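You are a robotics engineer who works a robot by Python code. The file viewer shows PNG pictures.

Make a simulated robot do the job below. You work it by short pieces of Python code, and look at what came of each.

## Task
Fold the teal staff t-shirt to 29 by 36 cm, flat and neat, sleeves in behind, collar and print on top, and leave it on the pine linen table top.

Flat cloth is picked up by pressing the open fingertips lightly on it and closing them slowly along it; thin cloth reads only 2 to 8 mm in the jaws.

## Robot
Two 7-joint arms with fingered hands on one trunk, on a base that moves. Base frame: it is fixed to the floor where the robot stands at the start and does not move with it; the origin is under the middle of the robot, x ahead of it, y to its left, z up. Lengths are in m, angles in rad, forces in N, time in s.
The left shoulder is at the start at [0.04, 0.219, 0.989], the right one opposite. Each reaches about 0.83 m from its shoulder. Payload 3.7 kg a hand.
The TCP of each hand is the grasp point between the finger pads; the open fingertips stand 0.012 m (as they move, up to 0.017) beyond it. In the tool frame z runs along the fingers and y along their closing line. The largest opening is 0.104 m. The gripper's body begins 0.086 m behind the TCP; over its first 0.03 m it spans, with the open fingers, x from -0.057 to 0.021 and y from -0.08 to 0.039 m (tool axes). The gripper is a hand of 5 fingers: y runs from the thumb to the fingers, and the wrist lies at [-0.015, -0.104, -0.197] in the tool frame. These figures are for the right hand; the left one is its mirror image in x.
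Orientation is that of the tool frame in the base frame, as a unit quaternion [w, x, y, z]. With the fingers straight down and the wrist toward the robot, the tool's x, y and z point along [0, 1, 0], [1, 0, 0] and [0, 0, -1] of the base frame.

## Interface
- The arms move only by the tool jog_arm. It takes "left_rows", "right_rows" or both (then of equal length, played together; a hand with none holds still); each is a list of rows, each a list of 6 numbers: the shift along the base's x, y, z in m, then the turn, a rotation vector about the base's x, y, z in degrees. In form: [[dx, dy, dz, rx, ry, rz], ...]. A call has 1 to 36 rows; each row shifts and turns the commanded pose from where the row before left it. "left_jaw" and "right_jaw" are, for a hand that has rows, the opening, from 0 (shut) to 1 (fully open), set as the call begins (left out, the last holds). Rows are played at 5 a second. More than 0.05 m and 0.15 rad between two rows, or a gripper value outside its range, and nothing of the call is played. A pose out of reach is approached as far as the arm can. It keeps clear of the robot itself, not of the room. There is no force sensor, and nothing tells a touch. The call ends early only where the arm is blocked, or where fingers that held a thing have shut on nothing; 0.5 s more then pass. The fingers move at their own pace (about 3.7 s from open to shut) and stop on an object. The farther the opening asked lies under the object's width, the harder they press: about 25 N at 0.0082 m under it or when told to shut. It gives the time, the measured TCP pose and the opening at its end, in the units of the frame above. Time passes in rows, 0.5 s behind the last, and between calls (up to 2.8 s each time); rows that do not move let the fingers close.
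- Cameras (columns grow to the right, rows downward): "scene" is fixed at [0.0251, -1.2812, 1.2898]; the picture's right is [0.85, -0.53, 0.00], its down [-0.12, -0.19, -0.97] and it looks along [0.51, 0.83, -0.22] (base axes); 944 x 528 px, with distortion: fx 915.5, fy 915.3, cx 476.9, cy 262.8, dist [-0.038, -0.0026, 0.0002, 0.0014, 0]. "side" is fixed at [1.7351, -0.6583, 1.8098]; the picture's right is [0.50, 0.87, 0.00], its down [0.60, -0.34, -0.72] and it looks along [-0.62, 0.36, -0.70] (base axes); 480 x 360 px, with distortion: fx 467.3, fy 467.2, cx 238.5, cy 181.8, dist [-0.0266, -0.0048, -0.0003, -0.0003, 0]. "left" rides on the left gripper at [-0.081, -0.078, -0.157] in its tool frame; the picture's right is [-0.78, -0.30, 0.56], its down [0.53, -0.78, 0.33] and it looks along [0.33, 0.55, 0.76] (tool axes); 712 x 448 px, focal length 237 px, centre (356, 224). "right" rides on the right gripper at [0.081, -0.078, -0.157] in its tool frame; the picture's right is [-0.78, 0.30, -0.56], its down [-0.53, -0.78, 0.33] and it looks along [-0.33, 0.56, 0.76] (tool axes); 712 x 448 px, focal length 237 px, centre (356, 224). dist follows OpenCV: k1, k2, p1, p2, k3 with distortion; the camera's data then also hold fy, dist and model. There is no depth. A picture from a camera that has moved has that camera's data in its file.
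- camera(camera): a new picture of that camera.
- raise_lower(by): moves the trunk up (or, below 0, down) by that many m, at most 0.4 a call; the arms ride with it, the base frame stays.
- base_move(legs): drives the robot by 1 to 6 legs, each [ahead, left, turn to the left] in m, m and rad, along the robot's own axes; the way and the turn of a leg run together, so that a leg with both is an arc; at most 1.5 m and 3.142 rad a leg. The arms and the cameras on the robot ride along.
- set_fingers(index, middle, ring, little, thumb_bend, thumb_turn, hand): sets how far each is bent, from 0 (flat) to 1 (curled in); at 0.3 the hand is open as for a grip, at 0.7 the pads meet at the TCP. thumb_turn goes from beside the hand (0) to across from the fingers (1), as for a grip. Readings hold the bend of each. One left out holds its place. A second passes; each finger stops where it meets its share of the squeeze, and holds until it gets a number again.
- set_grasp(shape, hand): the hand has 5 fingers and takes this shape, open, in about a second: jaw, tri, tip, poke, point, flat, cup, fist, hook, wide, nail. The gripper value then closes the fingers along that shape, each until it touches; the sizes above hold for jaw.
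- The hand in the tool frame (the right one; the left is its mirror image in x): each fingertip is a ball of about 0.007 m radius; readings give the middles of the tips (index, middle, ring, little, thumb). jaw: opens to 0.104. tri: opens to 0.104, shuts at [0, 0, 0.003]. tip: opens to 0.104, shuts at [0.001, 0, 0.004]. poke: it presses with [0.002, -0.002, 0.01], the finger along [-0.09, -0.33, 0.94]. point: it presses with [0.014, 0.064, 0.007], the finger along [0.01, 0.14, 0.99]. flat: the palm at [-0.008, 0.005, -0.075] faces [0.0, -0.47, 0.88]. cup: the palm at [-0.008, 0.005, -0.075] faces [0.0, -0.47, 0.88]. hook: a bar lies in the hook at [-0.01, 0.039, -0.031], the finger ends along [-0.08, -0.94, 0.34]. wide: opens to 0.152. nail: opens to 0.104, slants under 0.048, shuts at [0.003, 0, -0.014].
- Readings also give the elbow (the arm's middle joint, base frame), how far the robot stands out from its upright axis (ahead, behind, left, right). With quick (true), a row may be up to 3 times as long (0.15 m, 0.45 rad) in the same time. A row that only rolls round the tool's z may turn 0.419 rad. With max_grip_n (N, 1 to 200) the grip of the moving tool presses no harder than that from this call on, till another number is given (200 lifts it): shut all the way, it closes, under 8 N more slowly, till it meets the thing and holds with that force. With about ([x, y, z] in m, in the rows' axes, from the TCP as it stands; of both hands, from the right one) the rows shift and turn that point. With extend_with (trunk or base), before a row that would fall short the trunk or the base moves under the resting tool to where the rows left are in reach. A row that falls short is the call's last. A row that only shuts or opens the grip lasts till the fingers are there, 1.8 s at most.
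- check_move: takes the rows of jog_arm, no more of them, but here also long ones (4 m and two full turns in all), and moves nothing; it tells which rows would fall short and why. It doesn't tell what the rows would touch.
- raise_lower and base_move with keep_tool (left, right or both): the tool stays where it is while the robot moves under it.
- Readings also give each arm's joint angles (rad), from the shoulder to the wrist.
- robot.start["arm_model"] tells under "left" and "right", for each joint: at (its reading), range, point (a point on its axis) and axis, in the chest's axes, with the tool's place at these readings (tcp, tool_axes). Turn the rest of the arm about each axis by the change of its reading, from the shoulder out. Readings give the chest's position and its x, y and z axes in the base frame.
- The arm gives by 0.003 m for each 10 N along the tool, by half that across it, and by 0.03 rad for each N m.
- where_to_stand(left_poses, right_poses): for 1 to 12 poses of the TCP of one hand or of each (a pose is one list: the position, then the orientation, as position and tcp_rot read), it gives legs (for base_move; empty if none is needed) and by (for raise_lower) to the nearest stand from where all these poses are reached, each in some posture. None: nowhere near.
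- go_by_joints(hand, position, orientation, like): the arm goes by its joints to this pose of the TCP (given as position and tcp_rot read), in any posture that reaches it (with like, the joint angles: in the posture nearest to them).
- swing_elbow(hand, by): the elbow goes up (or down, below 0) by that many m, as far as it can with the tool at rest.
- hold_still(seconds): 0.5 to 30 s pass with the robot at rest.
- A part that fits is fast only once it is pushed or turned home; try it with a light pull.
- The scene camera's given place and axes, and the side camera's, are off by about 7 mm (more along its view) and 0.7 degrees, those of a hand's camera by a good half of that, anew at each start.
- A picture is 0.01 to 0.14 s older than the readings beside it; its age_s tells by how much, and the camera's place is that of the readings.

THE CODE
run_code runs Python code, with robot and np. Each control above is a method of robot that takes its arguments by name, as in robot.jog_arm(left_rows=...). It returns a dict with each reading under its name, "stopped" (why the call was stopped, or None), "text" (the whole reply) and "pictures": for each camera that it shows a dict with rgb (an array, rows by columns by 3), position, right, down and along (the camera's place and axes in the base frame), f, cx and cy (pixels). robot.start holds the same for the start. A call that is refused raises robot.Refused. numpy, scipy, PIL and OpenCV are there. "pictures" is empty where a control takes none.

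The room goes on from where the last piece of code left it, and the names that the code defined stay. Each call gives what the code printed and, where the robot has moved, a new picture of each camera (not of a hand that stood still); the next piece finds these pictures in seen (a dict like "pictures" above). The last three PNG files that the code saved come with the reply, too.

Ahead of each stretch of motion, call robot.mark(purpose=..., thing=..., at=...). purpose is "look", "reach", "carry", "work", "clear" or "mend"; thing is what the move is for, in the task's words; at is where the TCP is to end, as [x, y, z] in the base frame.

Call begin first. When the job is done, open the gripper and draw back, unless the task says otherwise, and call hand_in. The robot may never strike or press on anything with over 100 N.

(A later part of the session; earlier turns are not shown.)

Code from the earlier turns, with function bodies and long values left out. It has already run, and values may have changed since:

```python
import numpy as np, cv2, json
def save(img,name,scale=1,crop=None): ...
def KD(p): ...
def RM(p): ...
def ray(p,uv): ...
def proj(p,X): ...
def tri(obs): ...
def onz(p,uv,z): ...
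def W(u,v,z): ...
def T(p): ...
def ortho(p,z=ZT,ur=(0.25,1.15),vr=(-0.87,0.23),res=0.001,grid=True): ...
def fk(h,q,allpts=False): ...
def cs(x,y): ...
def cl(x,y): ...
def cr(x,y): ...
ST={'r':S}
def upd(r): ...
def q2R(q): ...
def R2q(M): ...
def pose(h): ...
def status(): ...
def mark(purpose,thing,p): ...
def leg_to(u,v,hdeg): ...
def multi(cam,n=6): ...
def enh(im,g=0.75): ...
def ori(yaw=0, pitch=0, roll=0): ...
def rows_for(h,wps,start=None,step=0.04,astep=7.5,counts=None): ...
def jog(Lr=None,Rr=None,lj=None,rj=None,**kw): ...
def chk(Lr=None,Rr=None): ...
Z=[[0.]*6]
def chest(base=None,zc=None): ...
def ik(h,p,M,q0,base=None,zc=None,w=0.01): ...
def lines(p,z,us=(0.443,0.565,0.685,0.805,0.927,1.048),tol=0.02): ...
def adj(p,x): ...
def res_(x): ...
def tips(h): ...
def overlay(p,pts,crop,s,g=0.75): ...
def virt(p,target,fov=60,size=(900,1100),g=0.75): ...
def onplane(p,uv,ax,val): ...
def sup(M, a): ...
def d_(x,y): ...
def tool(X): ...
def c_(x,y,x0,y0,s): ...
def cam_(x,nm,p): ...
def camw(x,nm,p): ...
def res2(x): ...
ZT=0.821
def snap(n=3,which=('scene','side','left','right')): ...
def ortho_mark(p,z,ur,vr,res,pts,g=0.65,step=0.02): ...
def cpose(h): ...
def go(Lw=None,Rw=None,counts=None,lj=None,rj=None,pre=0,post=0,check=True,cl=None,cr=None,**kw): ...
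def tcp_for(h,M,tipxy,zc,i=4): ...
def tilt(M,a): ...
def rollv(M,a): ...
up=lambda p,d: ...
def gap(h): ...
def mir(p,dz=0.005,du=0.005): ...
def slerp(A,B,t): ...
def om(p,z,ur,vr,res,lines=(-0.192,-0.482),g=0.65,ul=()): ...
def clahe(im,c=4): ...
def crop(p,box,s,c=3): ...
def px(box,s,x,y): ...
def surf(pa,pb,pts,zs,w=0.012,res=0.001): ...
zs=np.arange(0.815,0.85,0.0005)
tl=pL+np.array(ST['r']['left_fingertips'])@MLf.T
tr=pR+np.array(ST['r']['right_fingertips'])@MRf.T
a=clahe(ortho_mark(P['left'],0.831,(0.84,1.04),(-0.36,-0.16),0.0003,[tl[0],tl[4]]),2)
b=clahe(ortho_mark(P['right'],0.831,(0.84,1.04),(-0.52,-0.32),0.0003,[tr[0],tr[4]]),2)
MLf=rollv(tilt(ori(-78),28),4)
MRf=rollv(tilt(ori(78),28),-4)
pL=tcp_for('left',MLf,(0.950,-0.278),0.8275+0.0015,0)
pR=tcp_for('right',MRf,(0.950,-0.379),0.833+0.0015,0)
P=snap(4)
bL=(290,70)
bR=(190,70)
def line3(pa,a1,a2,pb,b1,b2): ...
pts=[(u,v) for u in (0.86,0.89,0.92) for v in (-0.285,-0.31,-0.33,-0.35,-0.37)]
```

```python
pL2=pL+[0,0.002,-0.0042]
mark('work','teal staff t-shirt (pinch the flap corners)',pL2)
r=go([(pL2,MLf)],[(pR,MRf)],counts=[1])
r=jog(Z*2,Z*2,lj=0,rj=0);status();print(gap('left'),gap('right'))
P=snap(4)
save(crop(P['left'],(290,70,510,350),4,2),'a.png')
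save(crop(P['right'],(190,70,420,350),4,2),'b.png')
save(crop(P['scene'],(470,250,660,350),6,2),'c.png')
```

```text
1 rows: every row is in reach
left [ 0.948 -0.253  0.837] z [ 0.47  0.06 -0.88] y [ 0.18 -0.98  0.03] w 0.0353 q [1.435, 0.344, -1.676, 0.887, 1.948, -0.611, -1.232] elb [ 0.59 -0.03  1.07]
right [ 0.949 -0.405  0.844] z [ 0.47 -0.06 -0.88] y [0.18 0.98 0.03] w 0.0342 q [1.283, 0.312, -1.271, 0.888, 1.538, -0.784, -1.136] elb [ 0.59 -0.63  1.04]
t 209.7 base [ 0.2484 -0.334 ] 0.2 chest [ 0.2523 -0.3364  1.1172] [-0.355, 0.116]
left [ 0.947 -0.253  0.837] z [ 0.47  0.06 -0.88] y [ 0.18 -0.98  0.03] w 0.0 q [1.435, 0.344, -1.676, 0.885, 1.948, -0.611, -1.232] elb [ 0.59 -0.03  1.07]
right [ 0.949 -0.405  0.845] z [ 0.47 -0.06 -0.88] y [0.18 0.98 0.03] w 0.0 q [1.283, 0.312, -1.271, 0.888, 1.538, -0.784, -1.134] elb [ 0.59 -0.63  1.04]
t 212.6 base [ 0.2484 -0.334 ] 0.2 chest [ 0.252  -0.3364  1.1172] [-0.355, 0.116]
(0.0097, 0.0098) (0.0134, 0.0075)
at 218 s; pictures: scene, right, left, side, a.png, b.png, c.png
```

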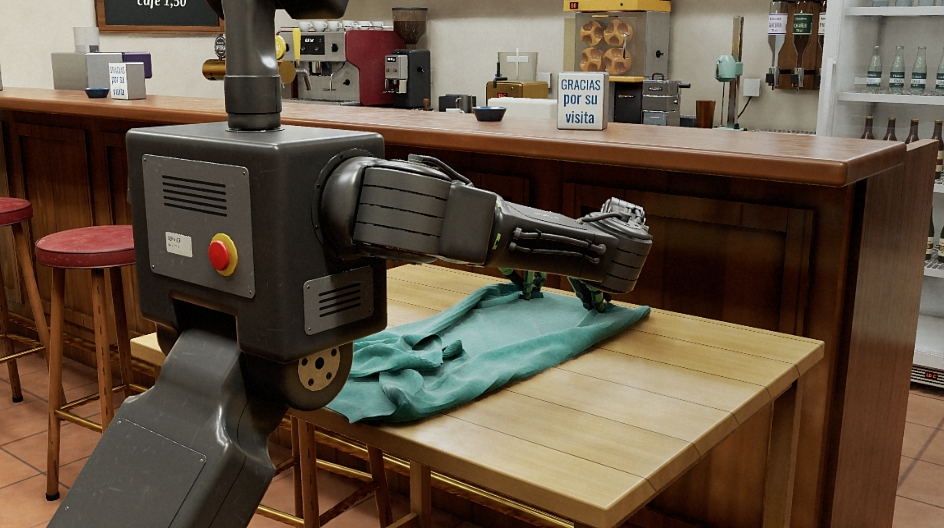

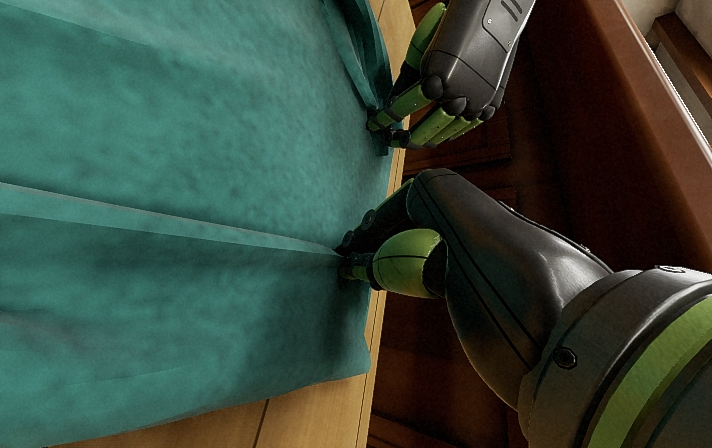

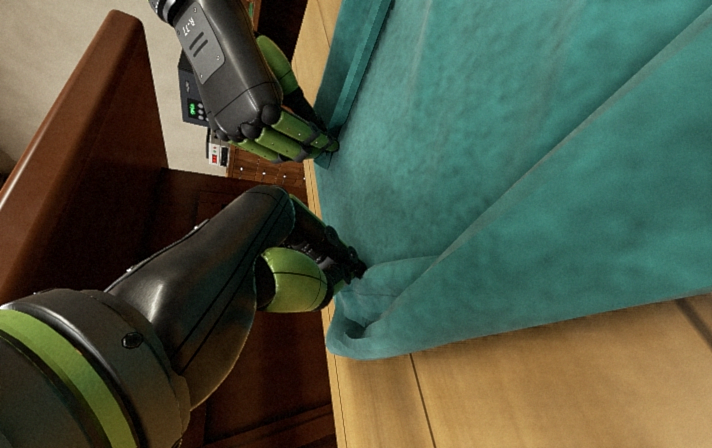

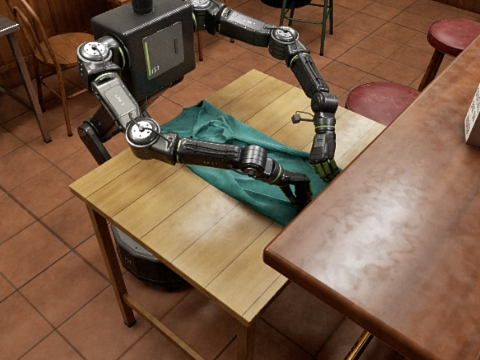

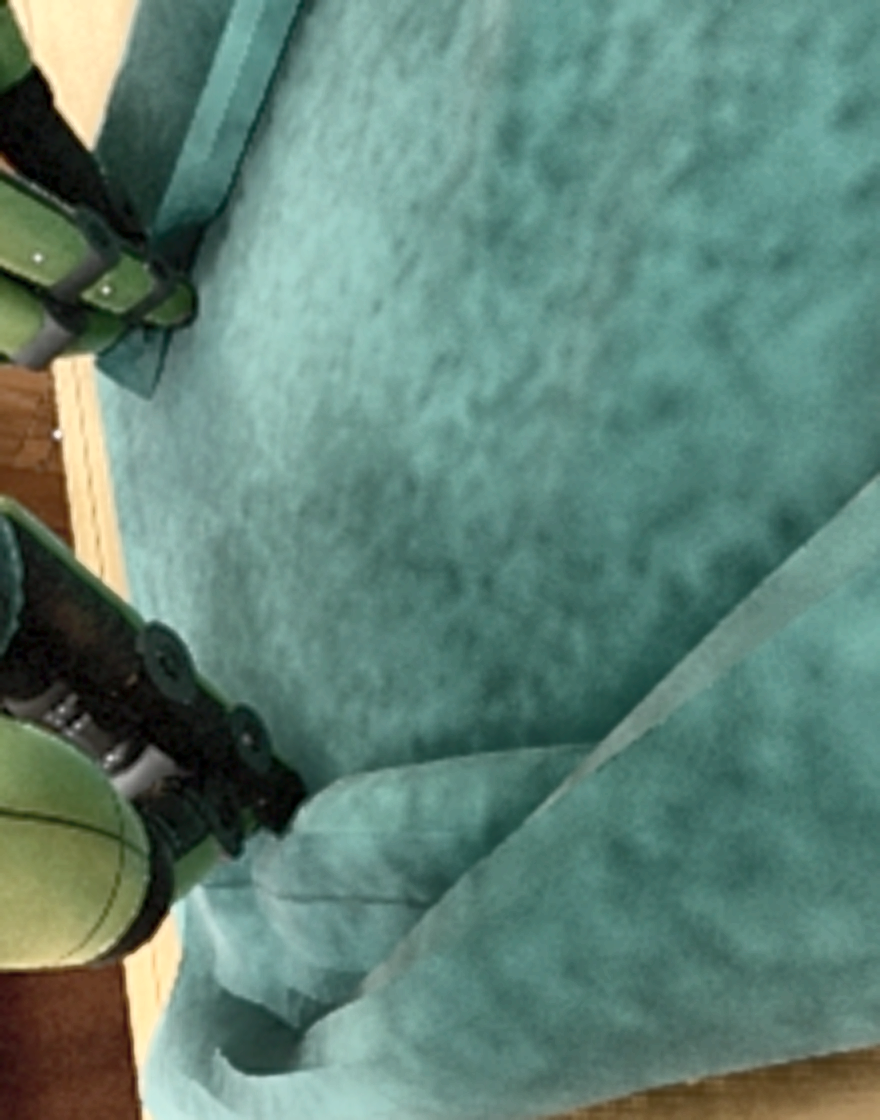

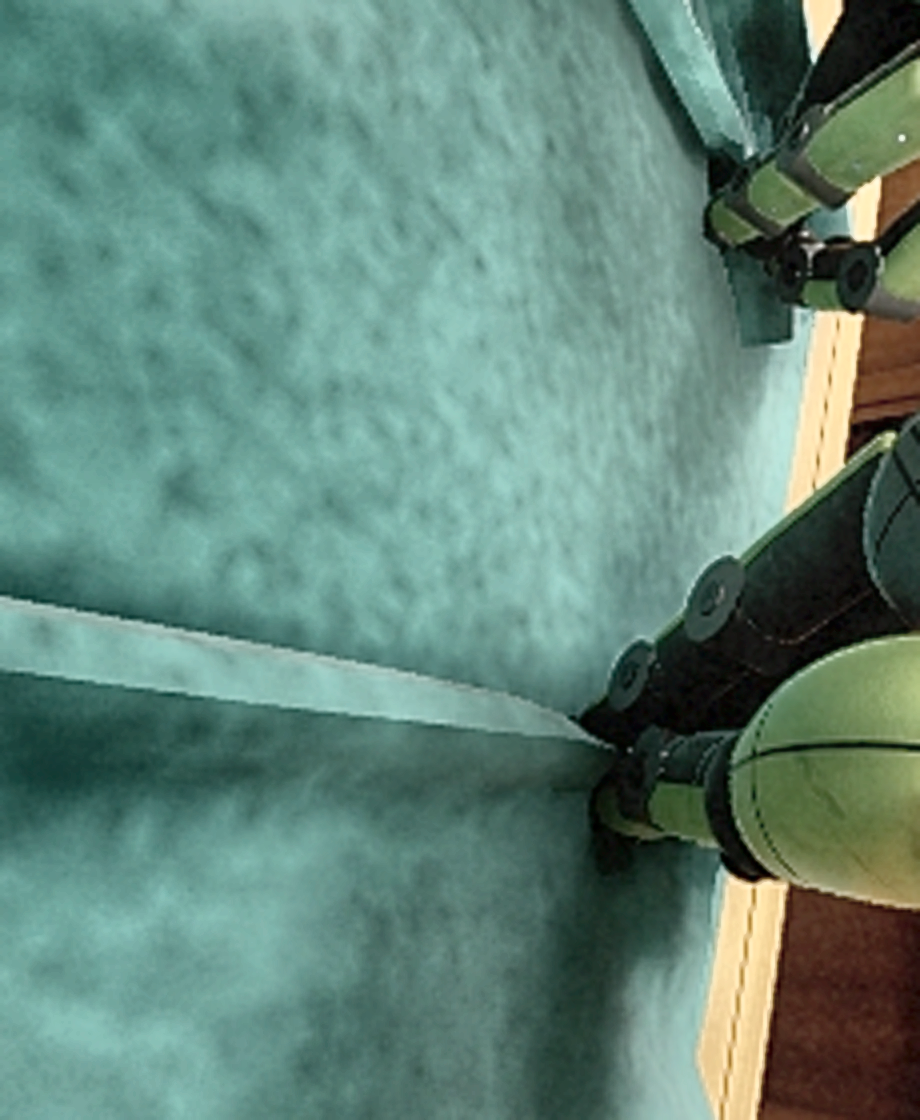

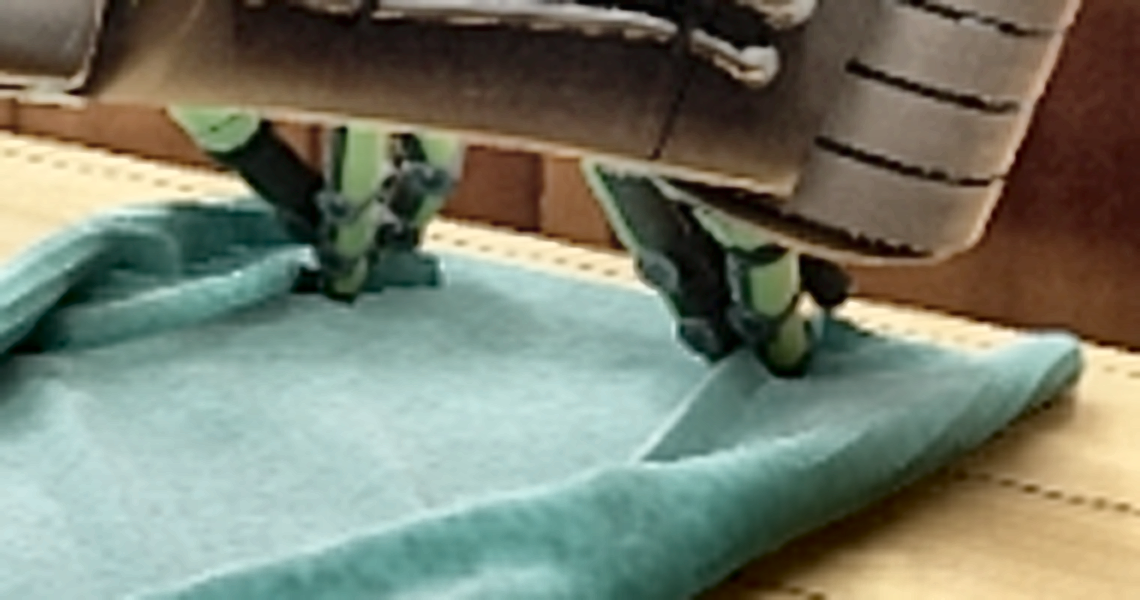

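```python
MLg=rollv(tilt(ori(-74),32),6);MRg=rollv(tilt(ori(74),32),-6)
mark('work','teal staff t-shirt (straighten the side flaps)',(0.98,-0.235,0.89))
r=go([((0.953,-0.248,0.857),slerp(MLf,MLg,0.3)),((0.968,-0.238,0.88),slerp(MLf,MLg,0.7)),((0.98,-0.236,0.888),MLg)],
     [((0.956,-0.41,0.865),slerp(MRf,MRg,0.3)),((0.973,-0.425,0.888),slerp(MRf,MRg,0.7)),((0.986,-0.43,0.895),MRg)],counts=[2,2,2])
print(gap('left'),gap('right'))
P=snap(4)
save(om(P['side'],ZT+0.006,(0.30,1.06),(-0.60,-0.08),0.0008),'a.png')
save(np.vstack([enh(P['left']['rgb'],0.6),enh(P['right']['rgb'],0.6)]),'b.png',1.5)
save(enh(P['scene']['rgb'],0.75),'c.png',3,(300,240,700,460))
```

```text
6 rows: every row is in reach
left [ 0.979 -0.238  0.887] z [ 0.53  0.08 -0.84] y [ 0.23 -0.97  0.05] w 0.0 q [1.511, 0.33, -1.679, 0.82, 1.962, -0.613, -1.23] elb [ 0.59 -0.03  1.1 ]
right [ 0.987 -0.43   0.893] z [ 0.53 -0.09 -0.84] y [0.23 0.97 0.05] w 0.0 q [1.358, 0.284, -1.22, 0.764, 1.543, -0.798, -1.204] elb [ 0.59 -0.63  1.06]
t 220.7 base [ 0.2484 -0.334 ] 0.2 chest [ 0.2523 -0.3365  1.1172] [-0.355, 0.116]
(0.01, 0.0121) (0.0133, 0.0075)
at 221 s; pictures: scene, right, left, side, a.png, b.png, c.png
```

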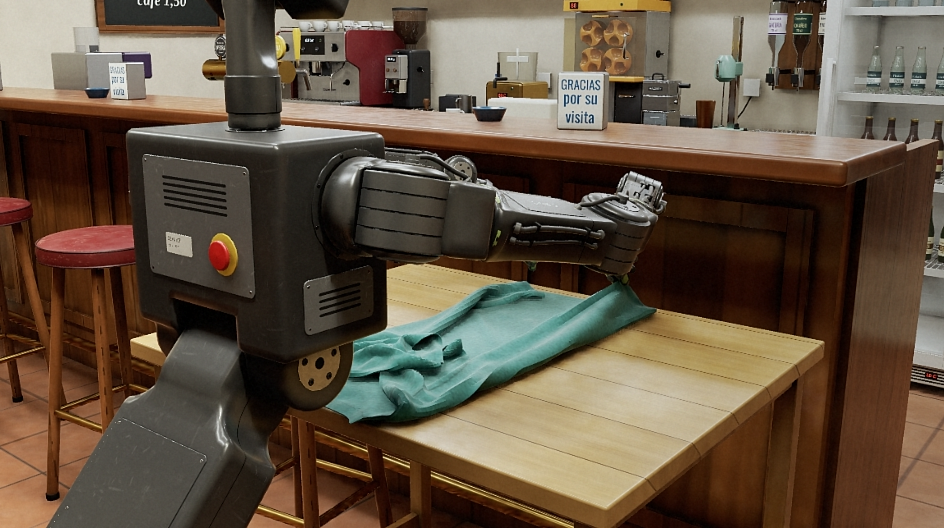

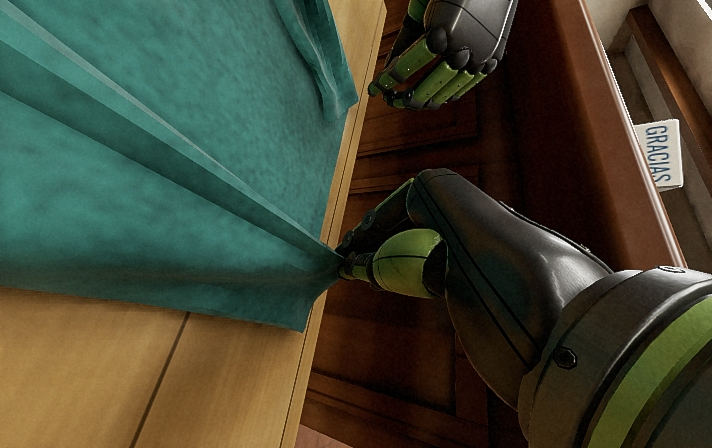

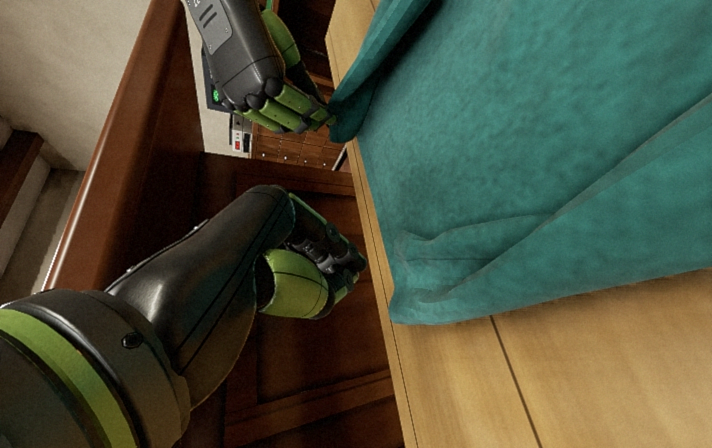

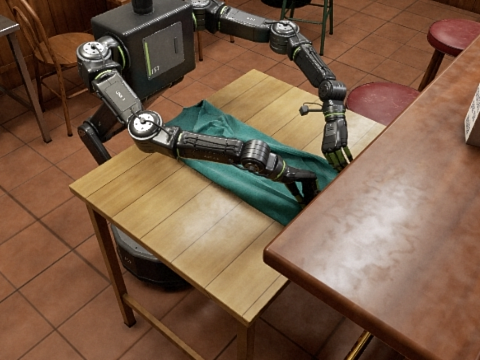

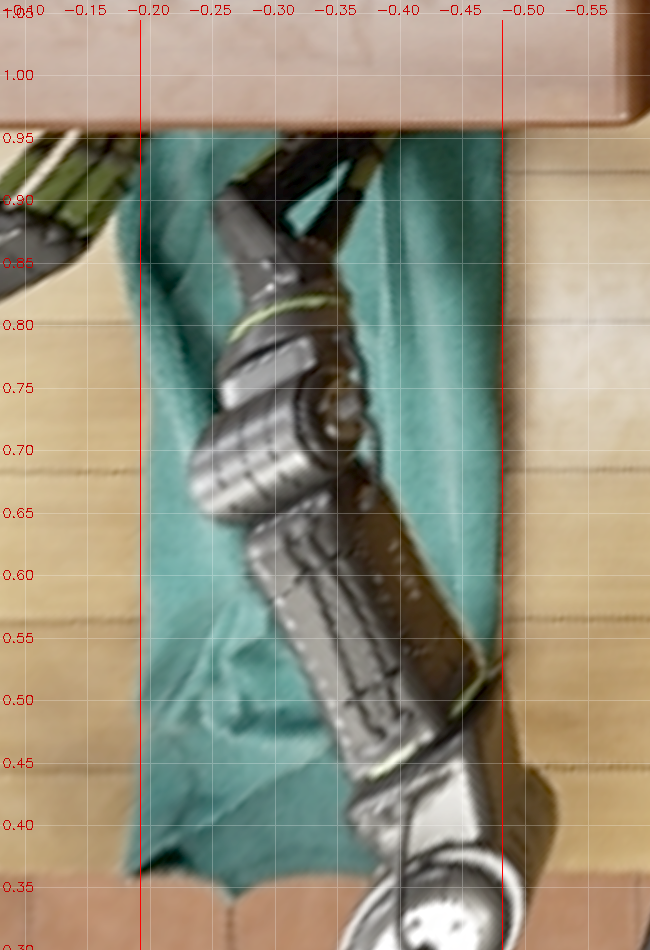

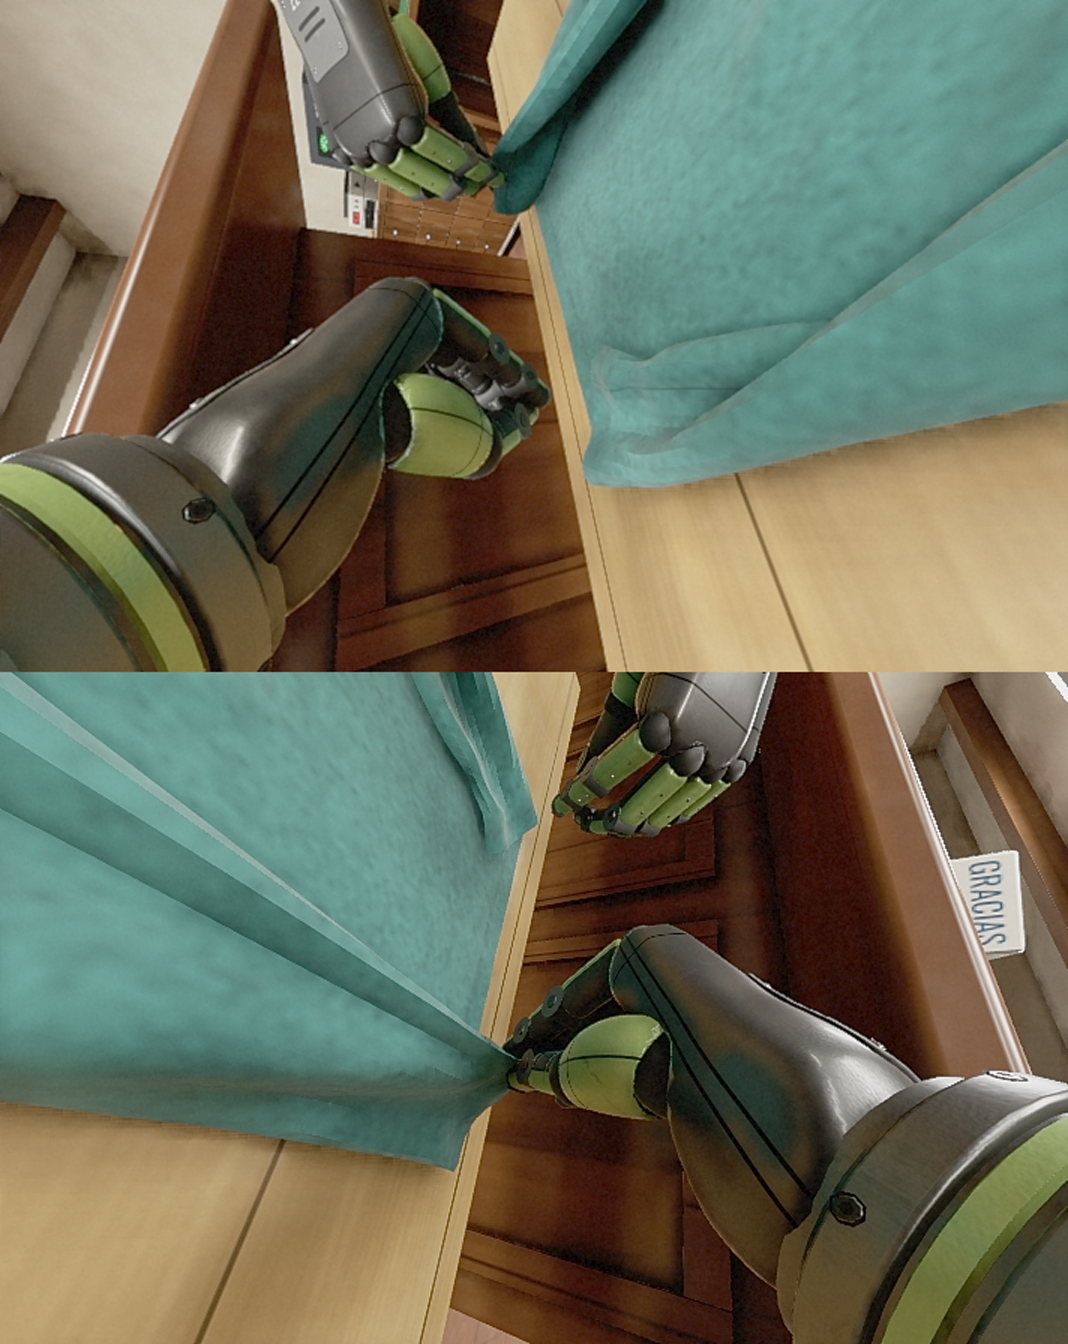

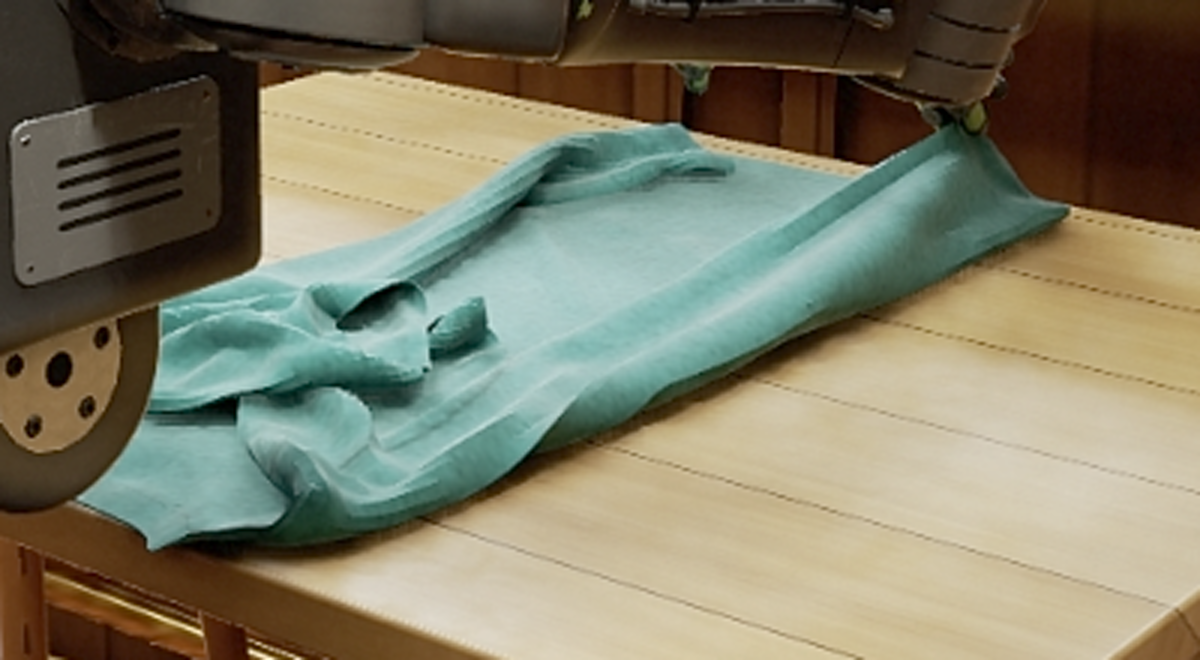

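```python
bL=(370,180);bR=(270,0);bS=(480,270)
save(crop(P['left'],(370,180,570,340),6,2),'a.png')
save(crop(P['right'],(270,0,380,140),7,2),'b.png')
save(crop(P['scene'],(470,270,570,320),12,2),'c.png')
```

```text
at 221 s; pictures: a.png, b.png, c.png
```

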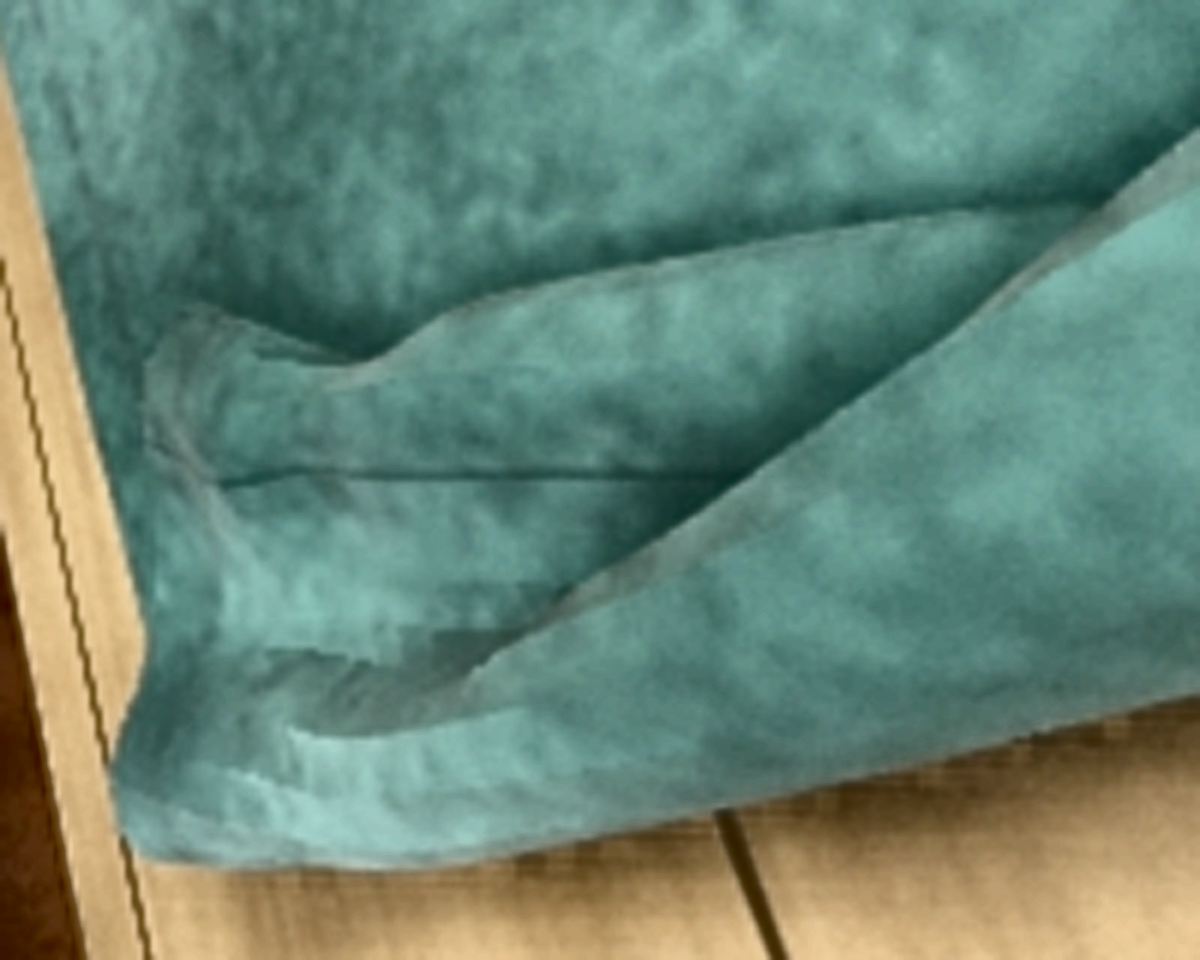

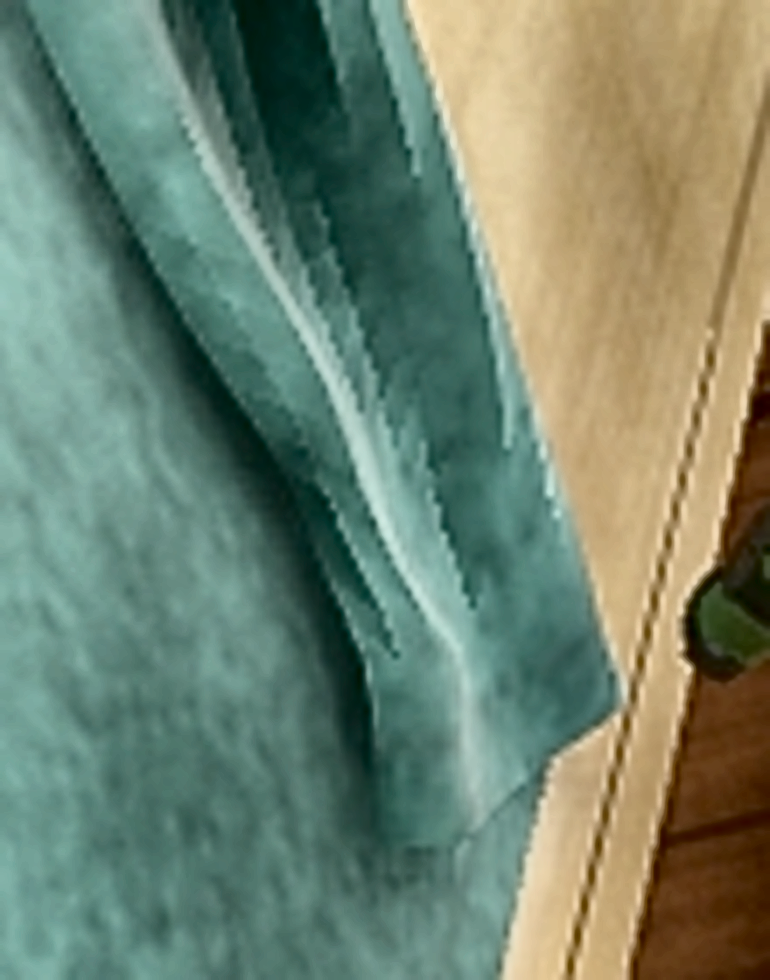

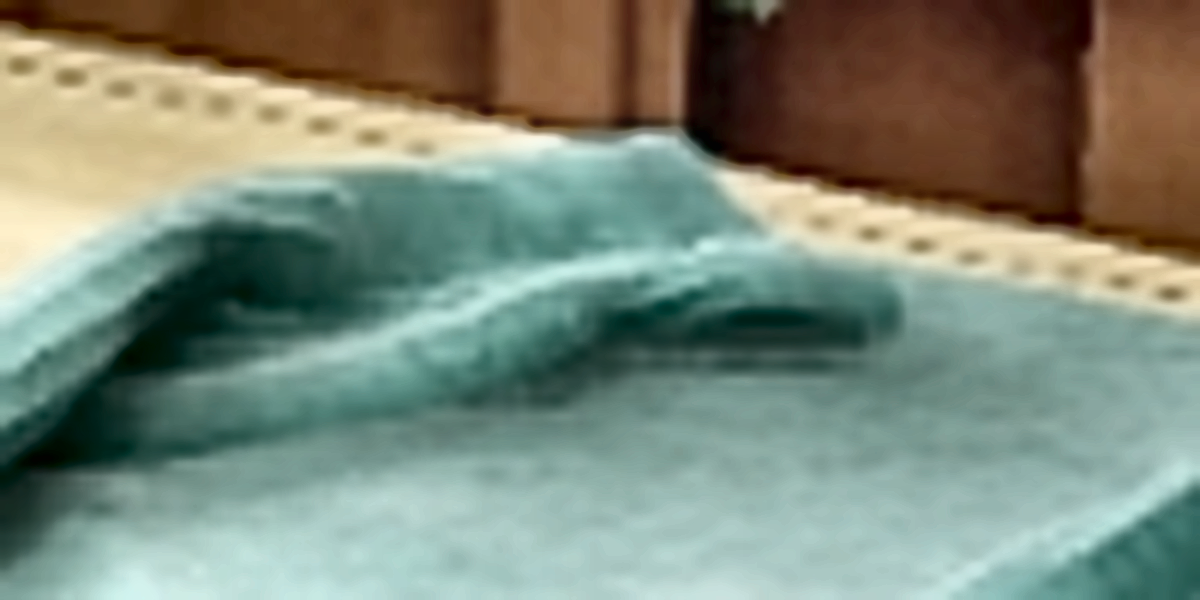

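```python
X,e=tri([(P['left'],px(bL,6,200,312)),(P['right'],px(bR,7,400,845)),(P['scene'],px((470,270),12,895,300))]);print('corner',T(X).round(4),e)
X,e=tri([(P['left'],px(bL,6,350,375)),(P['right'],px(bR,7,395,655)),(P['scene'],px((470,270),12,700,280))]);print('notch',T(X).round(4),e)
MLf=rollv(tilt(ori(-78),28),2)
pL2=np.array([0.949,-0.2495,0.8360])
print((pL2+np.array([[-0.0063,0.0255,0.0044],[-0.0006,-0.0255,0.0031]])@MLf.T-[0,0,.007]).round(4))
tl=pL2+np.array([[-0.0063,0.0255,0.0044],[-0.0006,-0.0255,0.0031]])@MLf.T
save(clahe(ortho_mark(P['left'],0.834,(0.86,1.04),(-0.34,-0.16),0.0003,tl),2),'a.png')
```

```text
corner [ 0.9759 -0.2704  0.8306] [0.0053, 0.0041, 0.0016]
notch [ 0.9541 -0.2492  0.8333] [0.0107, 0.0085, 0.0024]
[[ 0.9503 -0.2756  0.8238]
 [ 0.9453 -0.2245  0.8244]]
at 221 s; pictures: a.png
```

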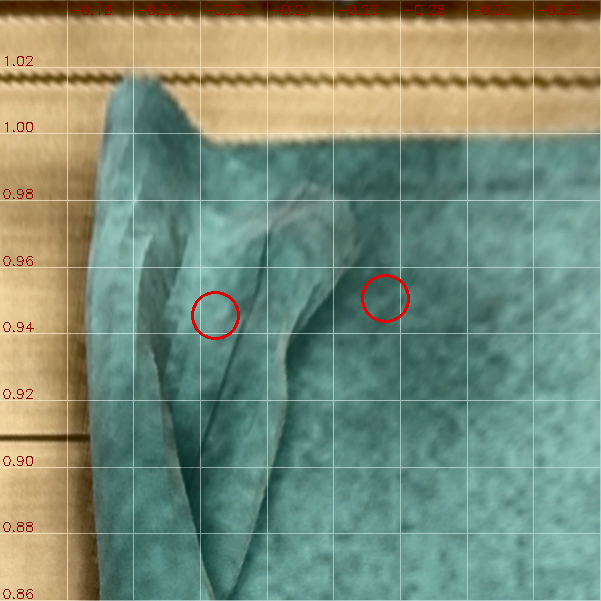

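```python
pL2=np.array([0.949,-0.2465,0.8358])
mark('mend','teal staff t-shirt (left side flap, slipped)',pL2)
r=go([(pL2+[-0.003,0,0.032],MLf),(up(pL2,0.006),MLf),(pL2,MLf)],[((0.986,-0.418,0.877),MRg),((0.985,-0.41,0.857),MRg)],cl=[5,2,2],cr=[3,3],lj=0.33)
print((np.array([T(t) for t in tips('left')])-[0,0,0.007]).round(4)[[0,4]])
pL3=pL2+[-0.001,0.008,0]
r=go([(pL3,MLf)],None,counts=[4],post=5,lj=0)
print(gap('left'),gap('right'),ST['r']['left_bend'])
P=snap(4)
save(crop(P['left'],(290,70,510,350),4,2),'a.png')
save(crop(P['right'],(190,70,420,350),4,2),'b.png')
save(crop(P['scene'],(470,250,660,350),6,2),'c.png')
```

```text
9 rows: every row is in reach
left [ 0.948 -0.247  0.836] z [ 0.47  0.03 -0.88] y [ 0.18 -0.98  0.06] w 0.0367 q [1.422, 0.363, -1.663, 0.883, 2.005, -0.602, -1.288] elb [ 0.59 -0.02  1.07]
right [ 0.986 -0.41   0.855] z [ 0.53 -0.09 -0.84] y [0.24 0.97 0.04] w 0.0 q [1.3, 0.222, -1.216, 0.7, 1.522, -0.735, -1.234] elb [ 0.59 -0.61  1.04]
t 223.0 base [ 0.2484 -0.334 ] 0.2 chest [ 0.2522 -0.3363  1.1173] [-0.355, 0.116]
[[ 0.9482 -0.2716  0.8238]
 [ 0.946  -0.2219  0.8251]]
9 rows: every row is in reach
left [ 0.947 -0.239  0.835] z [ 0.47  0.03 -0.88] y [ 0.18 -0.98  0.06] w 0.0 q [1.417, 0.382, -1.655, 0.894, 2.005, -0.609, -1.299] elb [ 0.58 -0.02  1.07]
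right [ 0.986 -0.41   0.855] z [ 0.53 -0.09 -0.84] y [0.24 0.97 0.04] w 0.0 q [1.3, 0.222, -1.215, 0.698, 1.524, -0.735, -1.234] elb [ 0.59 -0.61  1.04]
t 226.1 base [ 0.2484 -0.334 ] 0.2 chest [ 0.2519 -0.3363  1.1173] [-0.355, 0.116]
(0.0125, 0.0108) (0.0133, 0.0075) [0.66, 0.73, 0.72, 0.72, 0.72, 1.0]
at 226 s; pictures: scene, right, left, side, a.png, b.png, c.png
```

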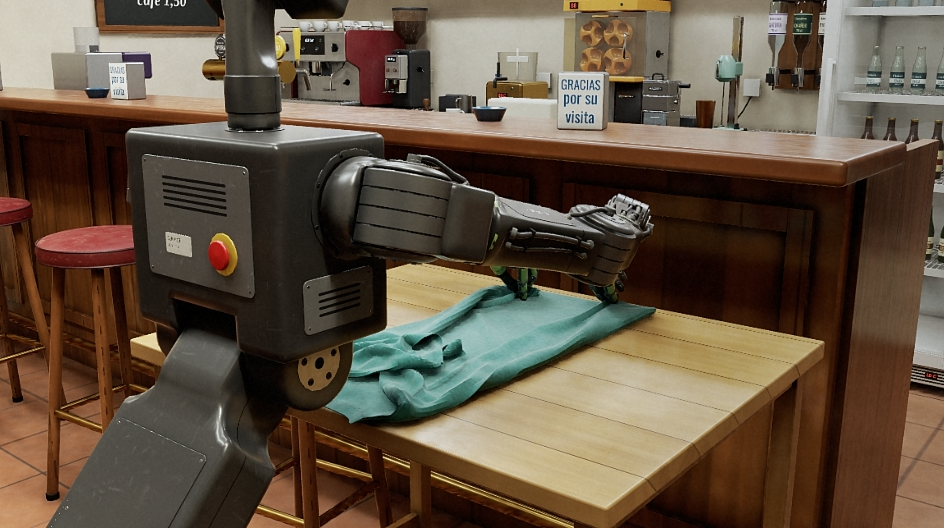

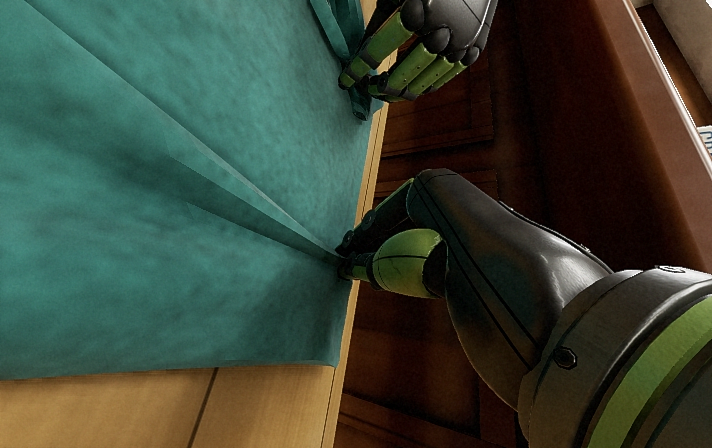

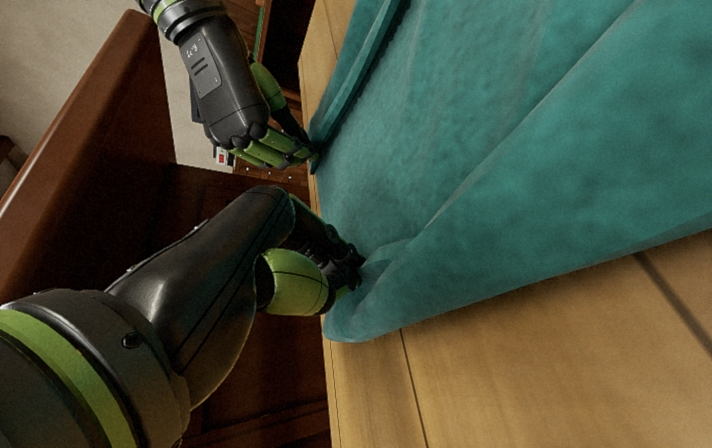

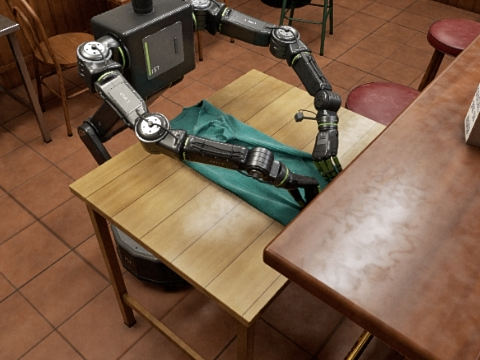

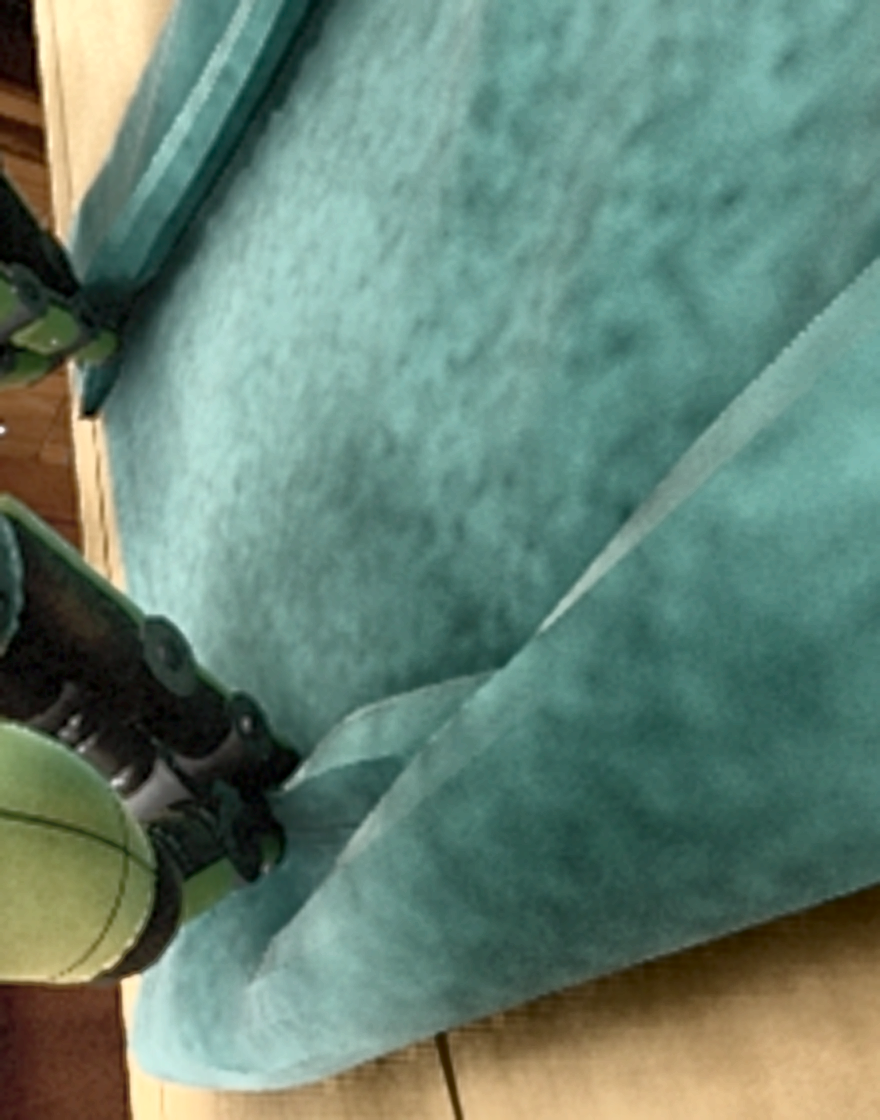

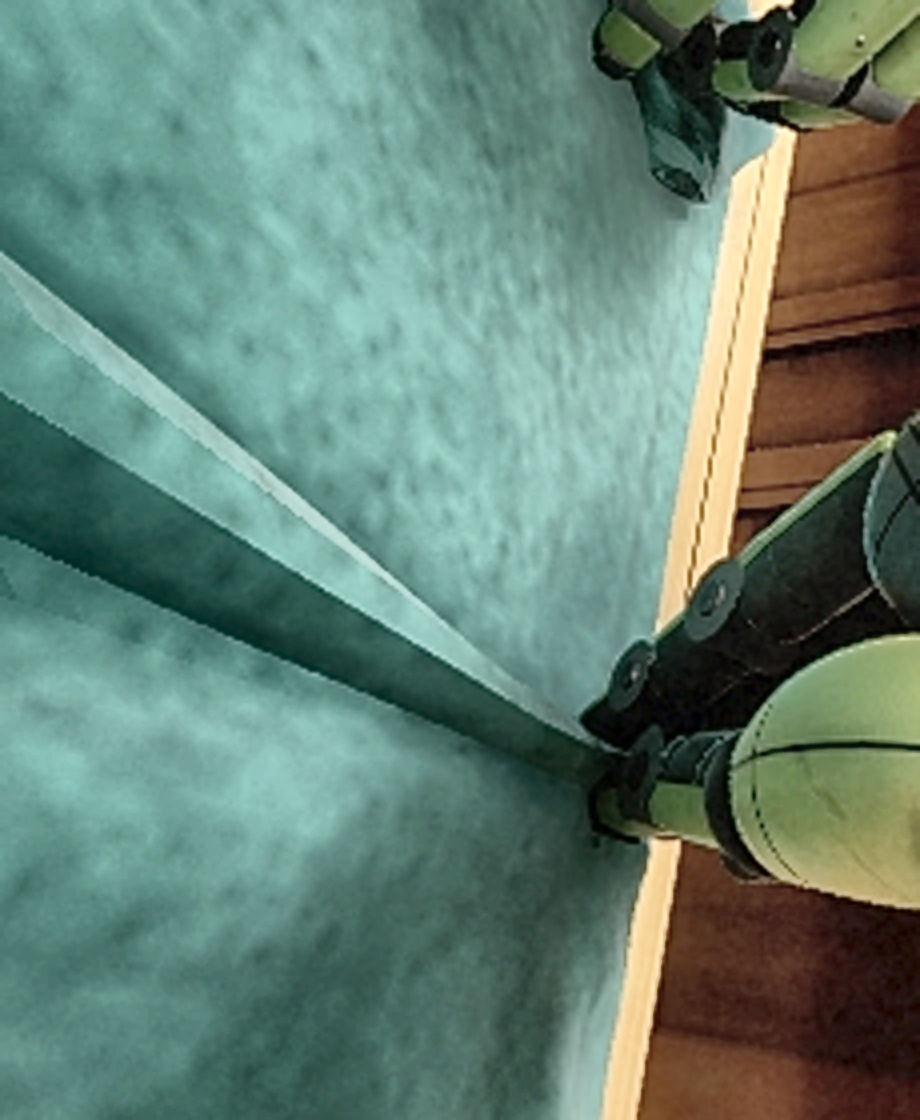

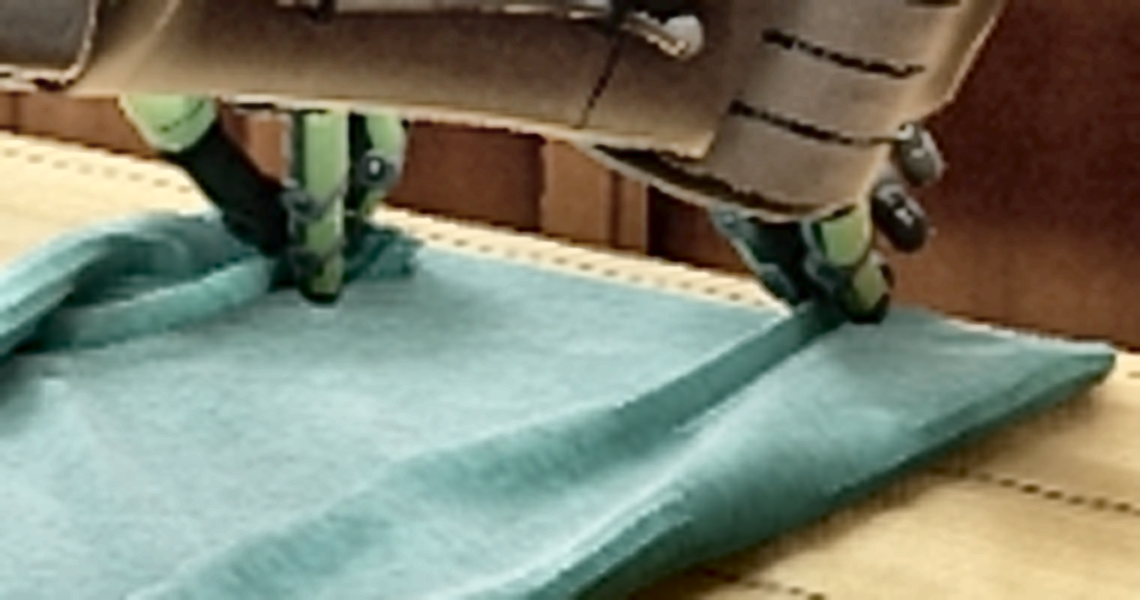

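```python
mark('work','teal staff t-shirt (straighten the left side flap)',(0.984,-0.25,0.88))
r=go([((0.952,-0.237,0.855),slerp(MLf,MLg,0.3)),((0.968,-0.234,0.878),slerp(MLf,MLg,0.7)),((0.984,-0.24,0.886),MLg)],None,counts=[2,2,3])
print(gap('left'),gap('right'))
P=snap(4)
save(om(P['side'],ZT+0.006,(0.30,1.06),(-0.60,-0.08),0.0008),'a.png')
save(np.vstack([enh(P['left']['rgb'],0.6),enh(P['right']['rgb'],0.6)]),'b.png',1.5)
save(enh(P['scene']['rgb'],0.75),'c.png',3,(300,240,700,460))
```

```text
7 rows: every row is in reach
left [ 0.983 -0.242  0.885] z [ 0.53  0.09 -0.84] y [ 0.23 -0.97  0.04] w 0.0 q [1.496, 0.302, -1.651, 0.778, 1.936, -0.627, -1.237] elb [ 0.59 -0.04  1.09]
right [ 0.986 -0.41   0.854] z [ 0.53 -0.09 -0.84] y [0.23 0.97 0.05] w 0.0 q [1.3, 0.22, -1.215, 0.696, 1.524, -0.735, -1.236] elb [ 0.59 -0.6   1.04]
t 228.0 base [ 0.2484 -0.334 ] 0.2 chest [ 0.2523 -0.3365  1.1173] [-0.355, 0.116]
(0.0125, 0.0108) (0.0133, 0.0075)
at 228 s; pictures: scene, left, side, a.png, b.png, c.png
```

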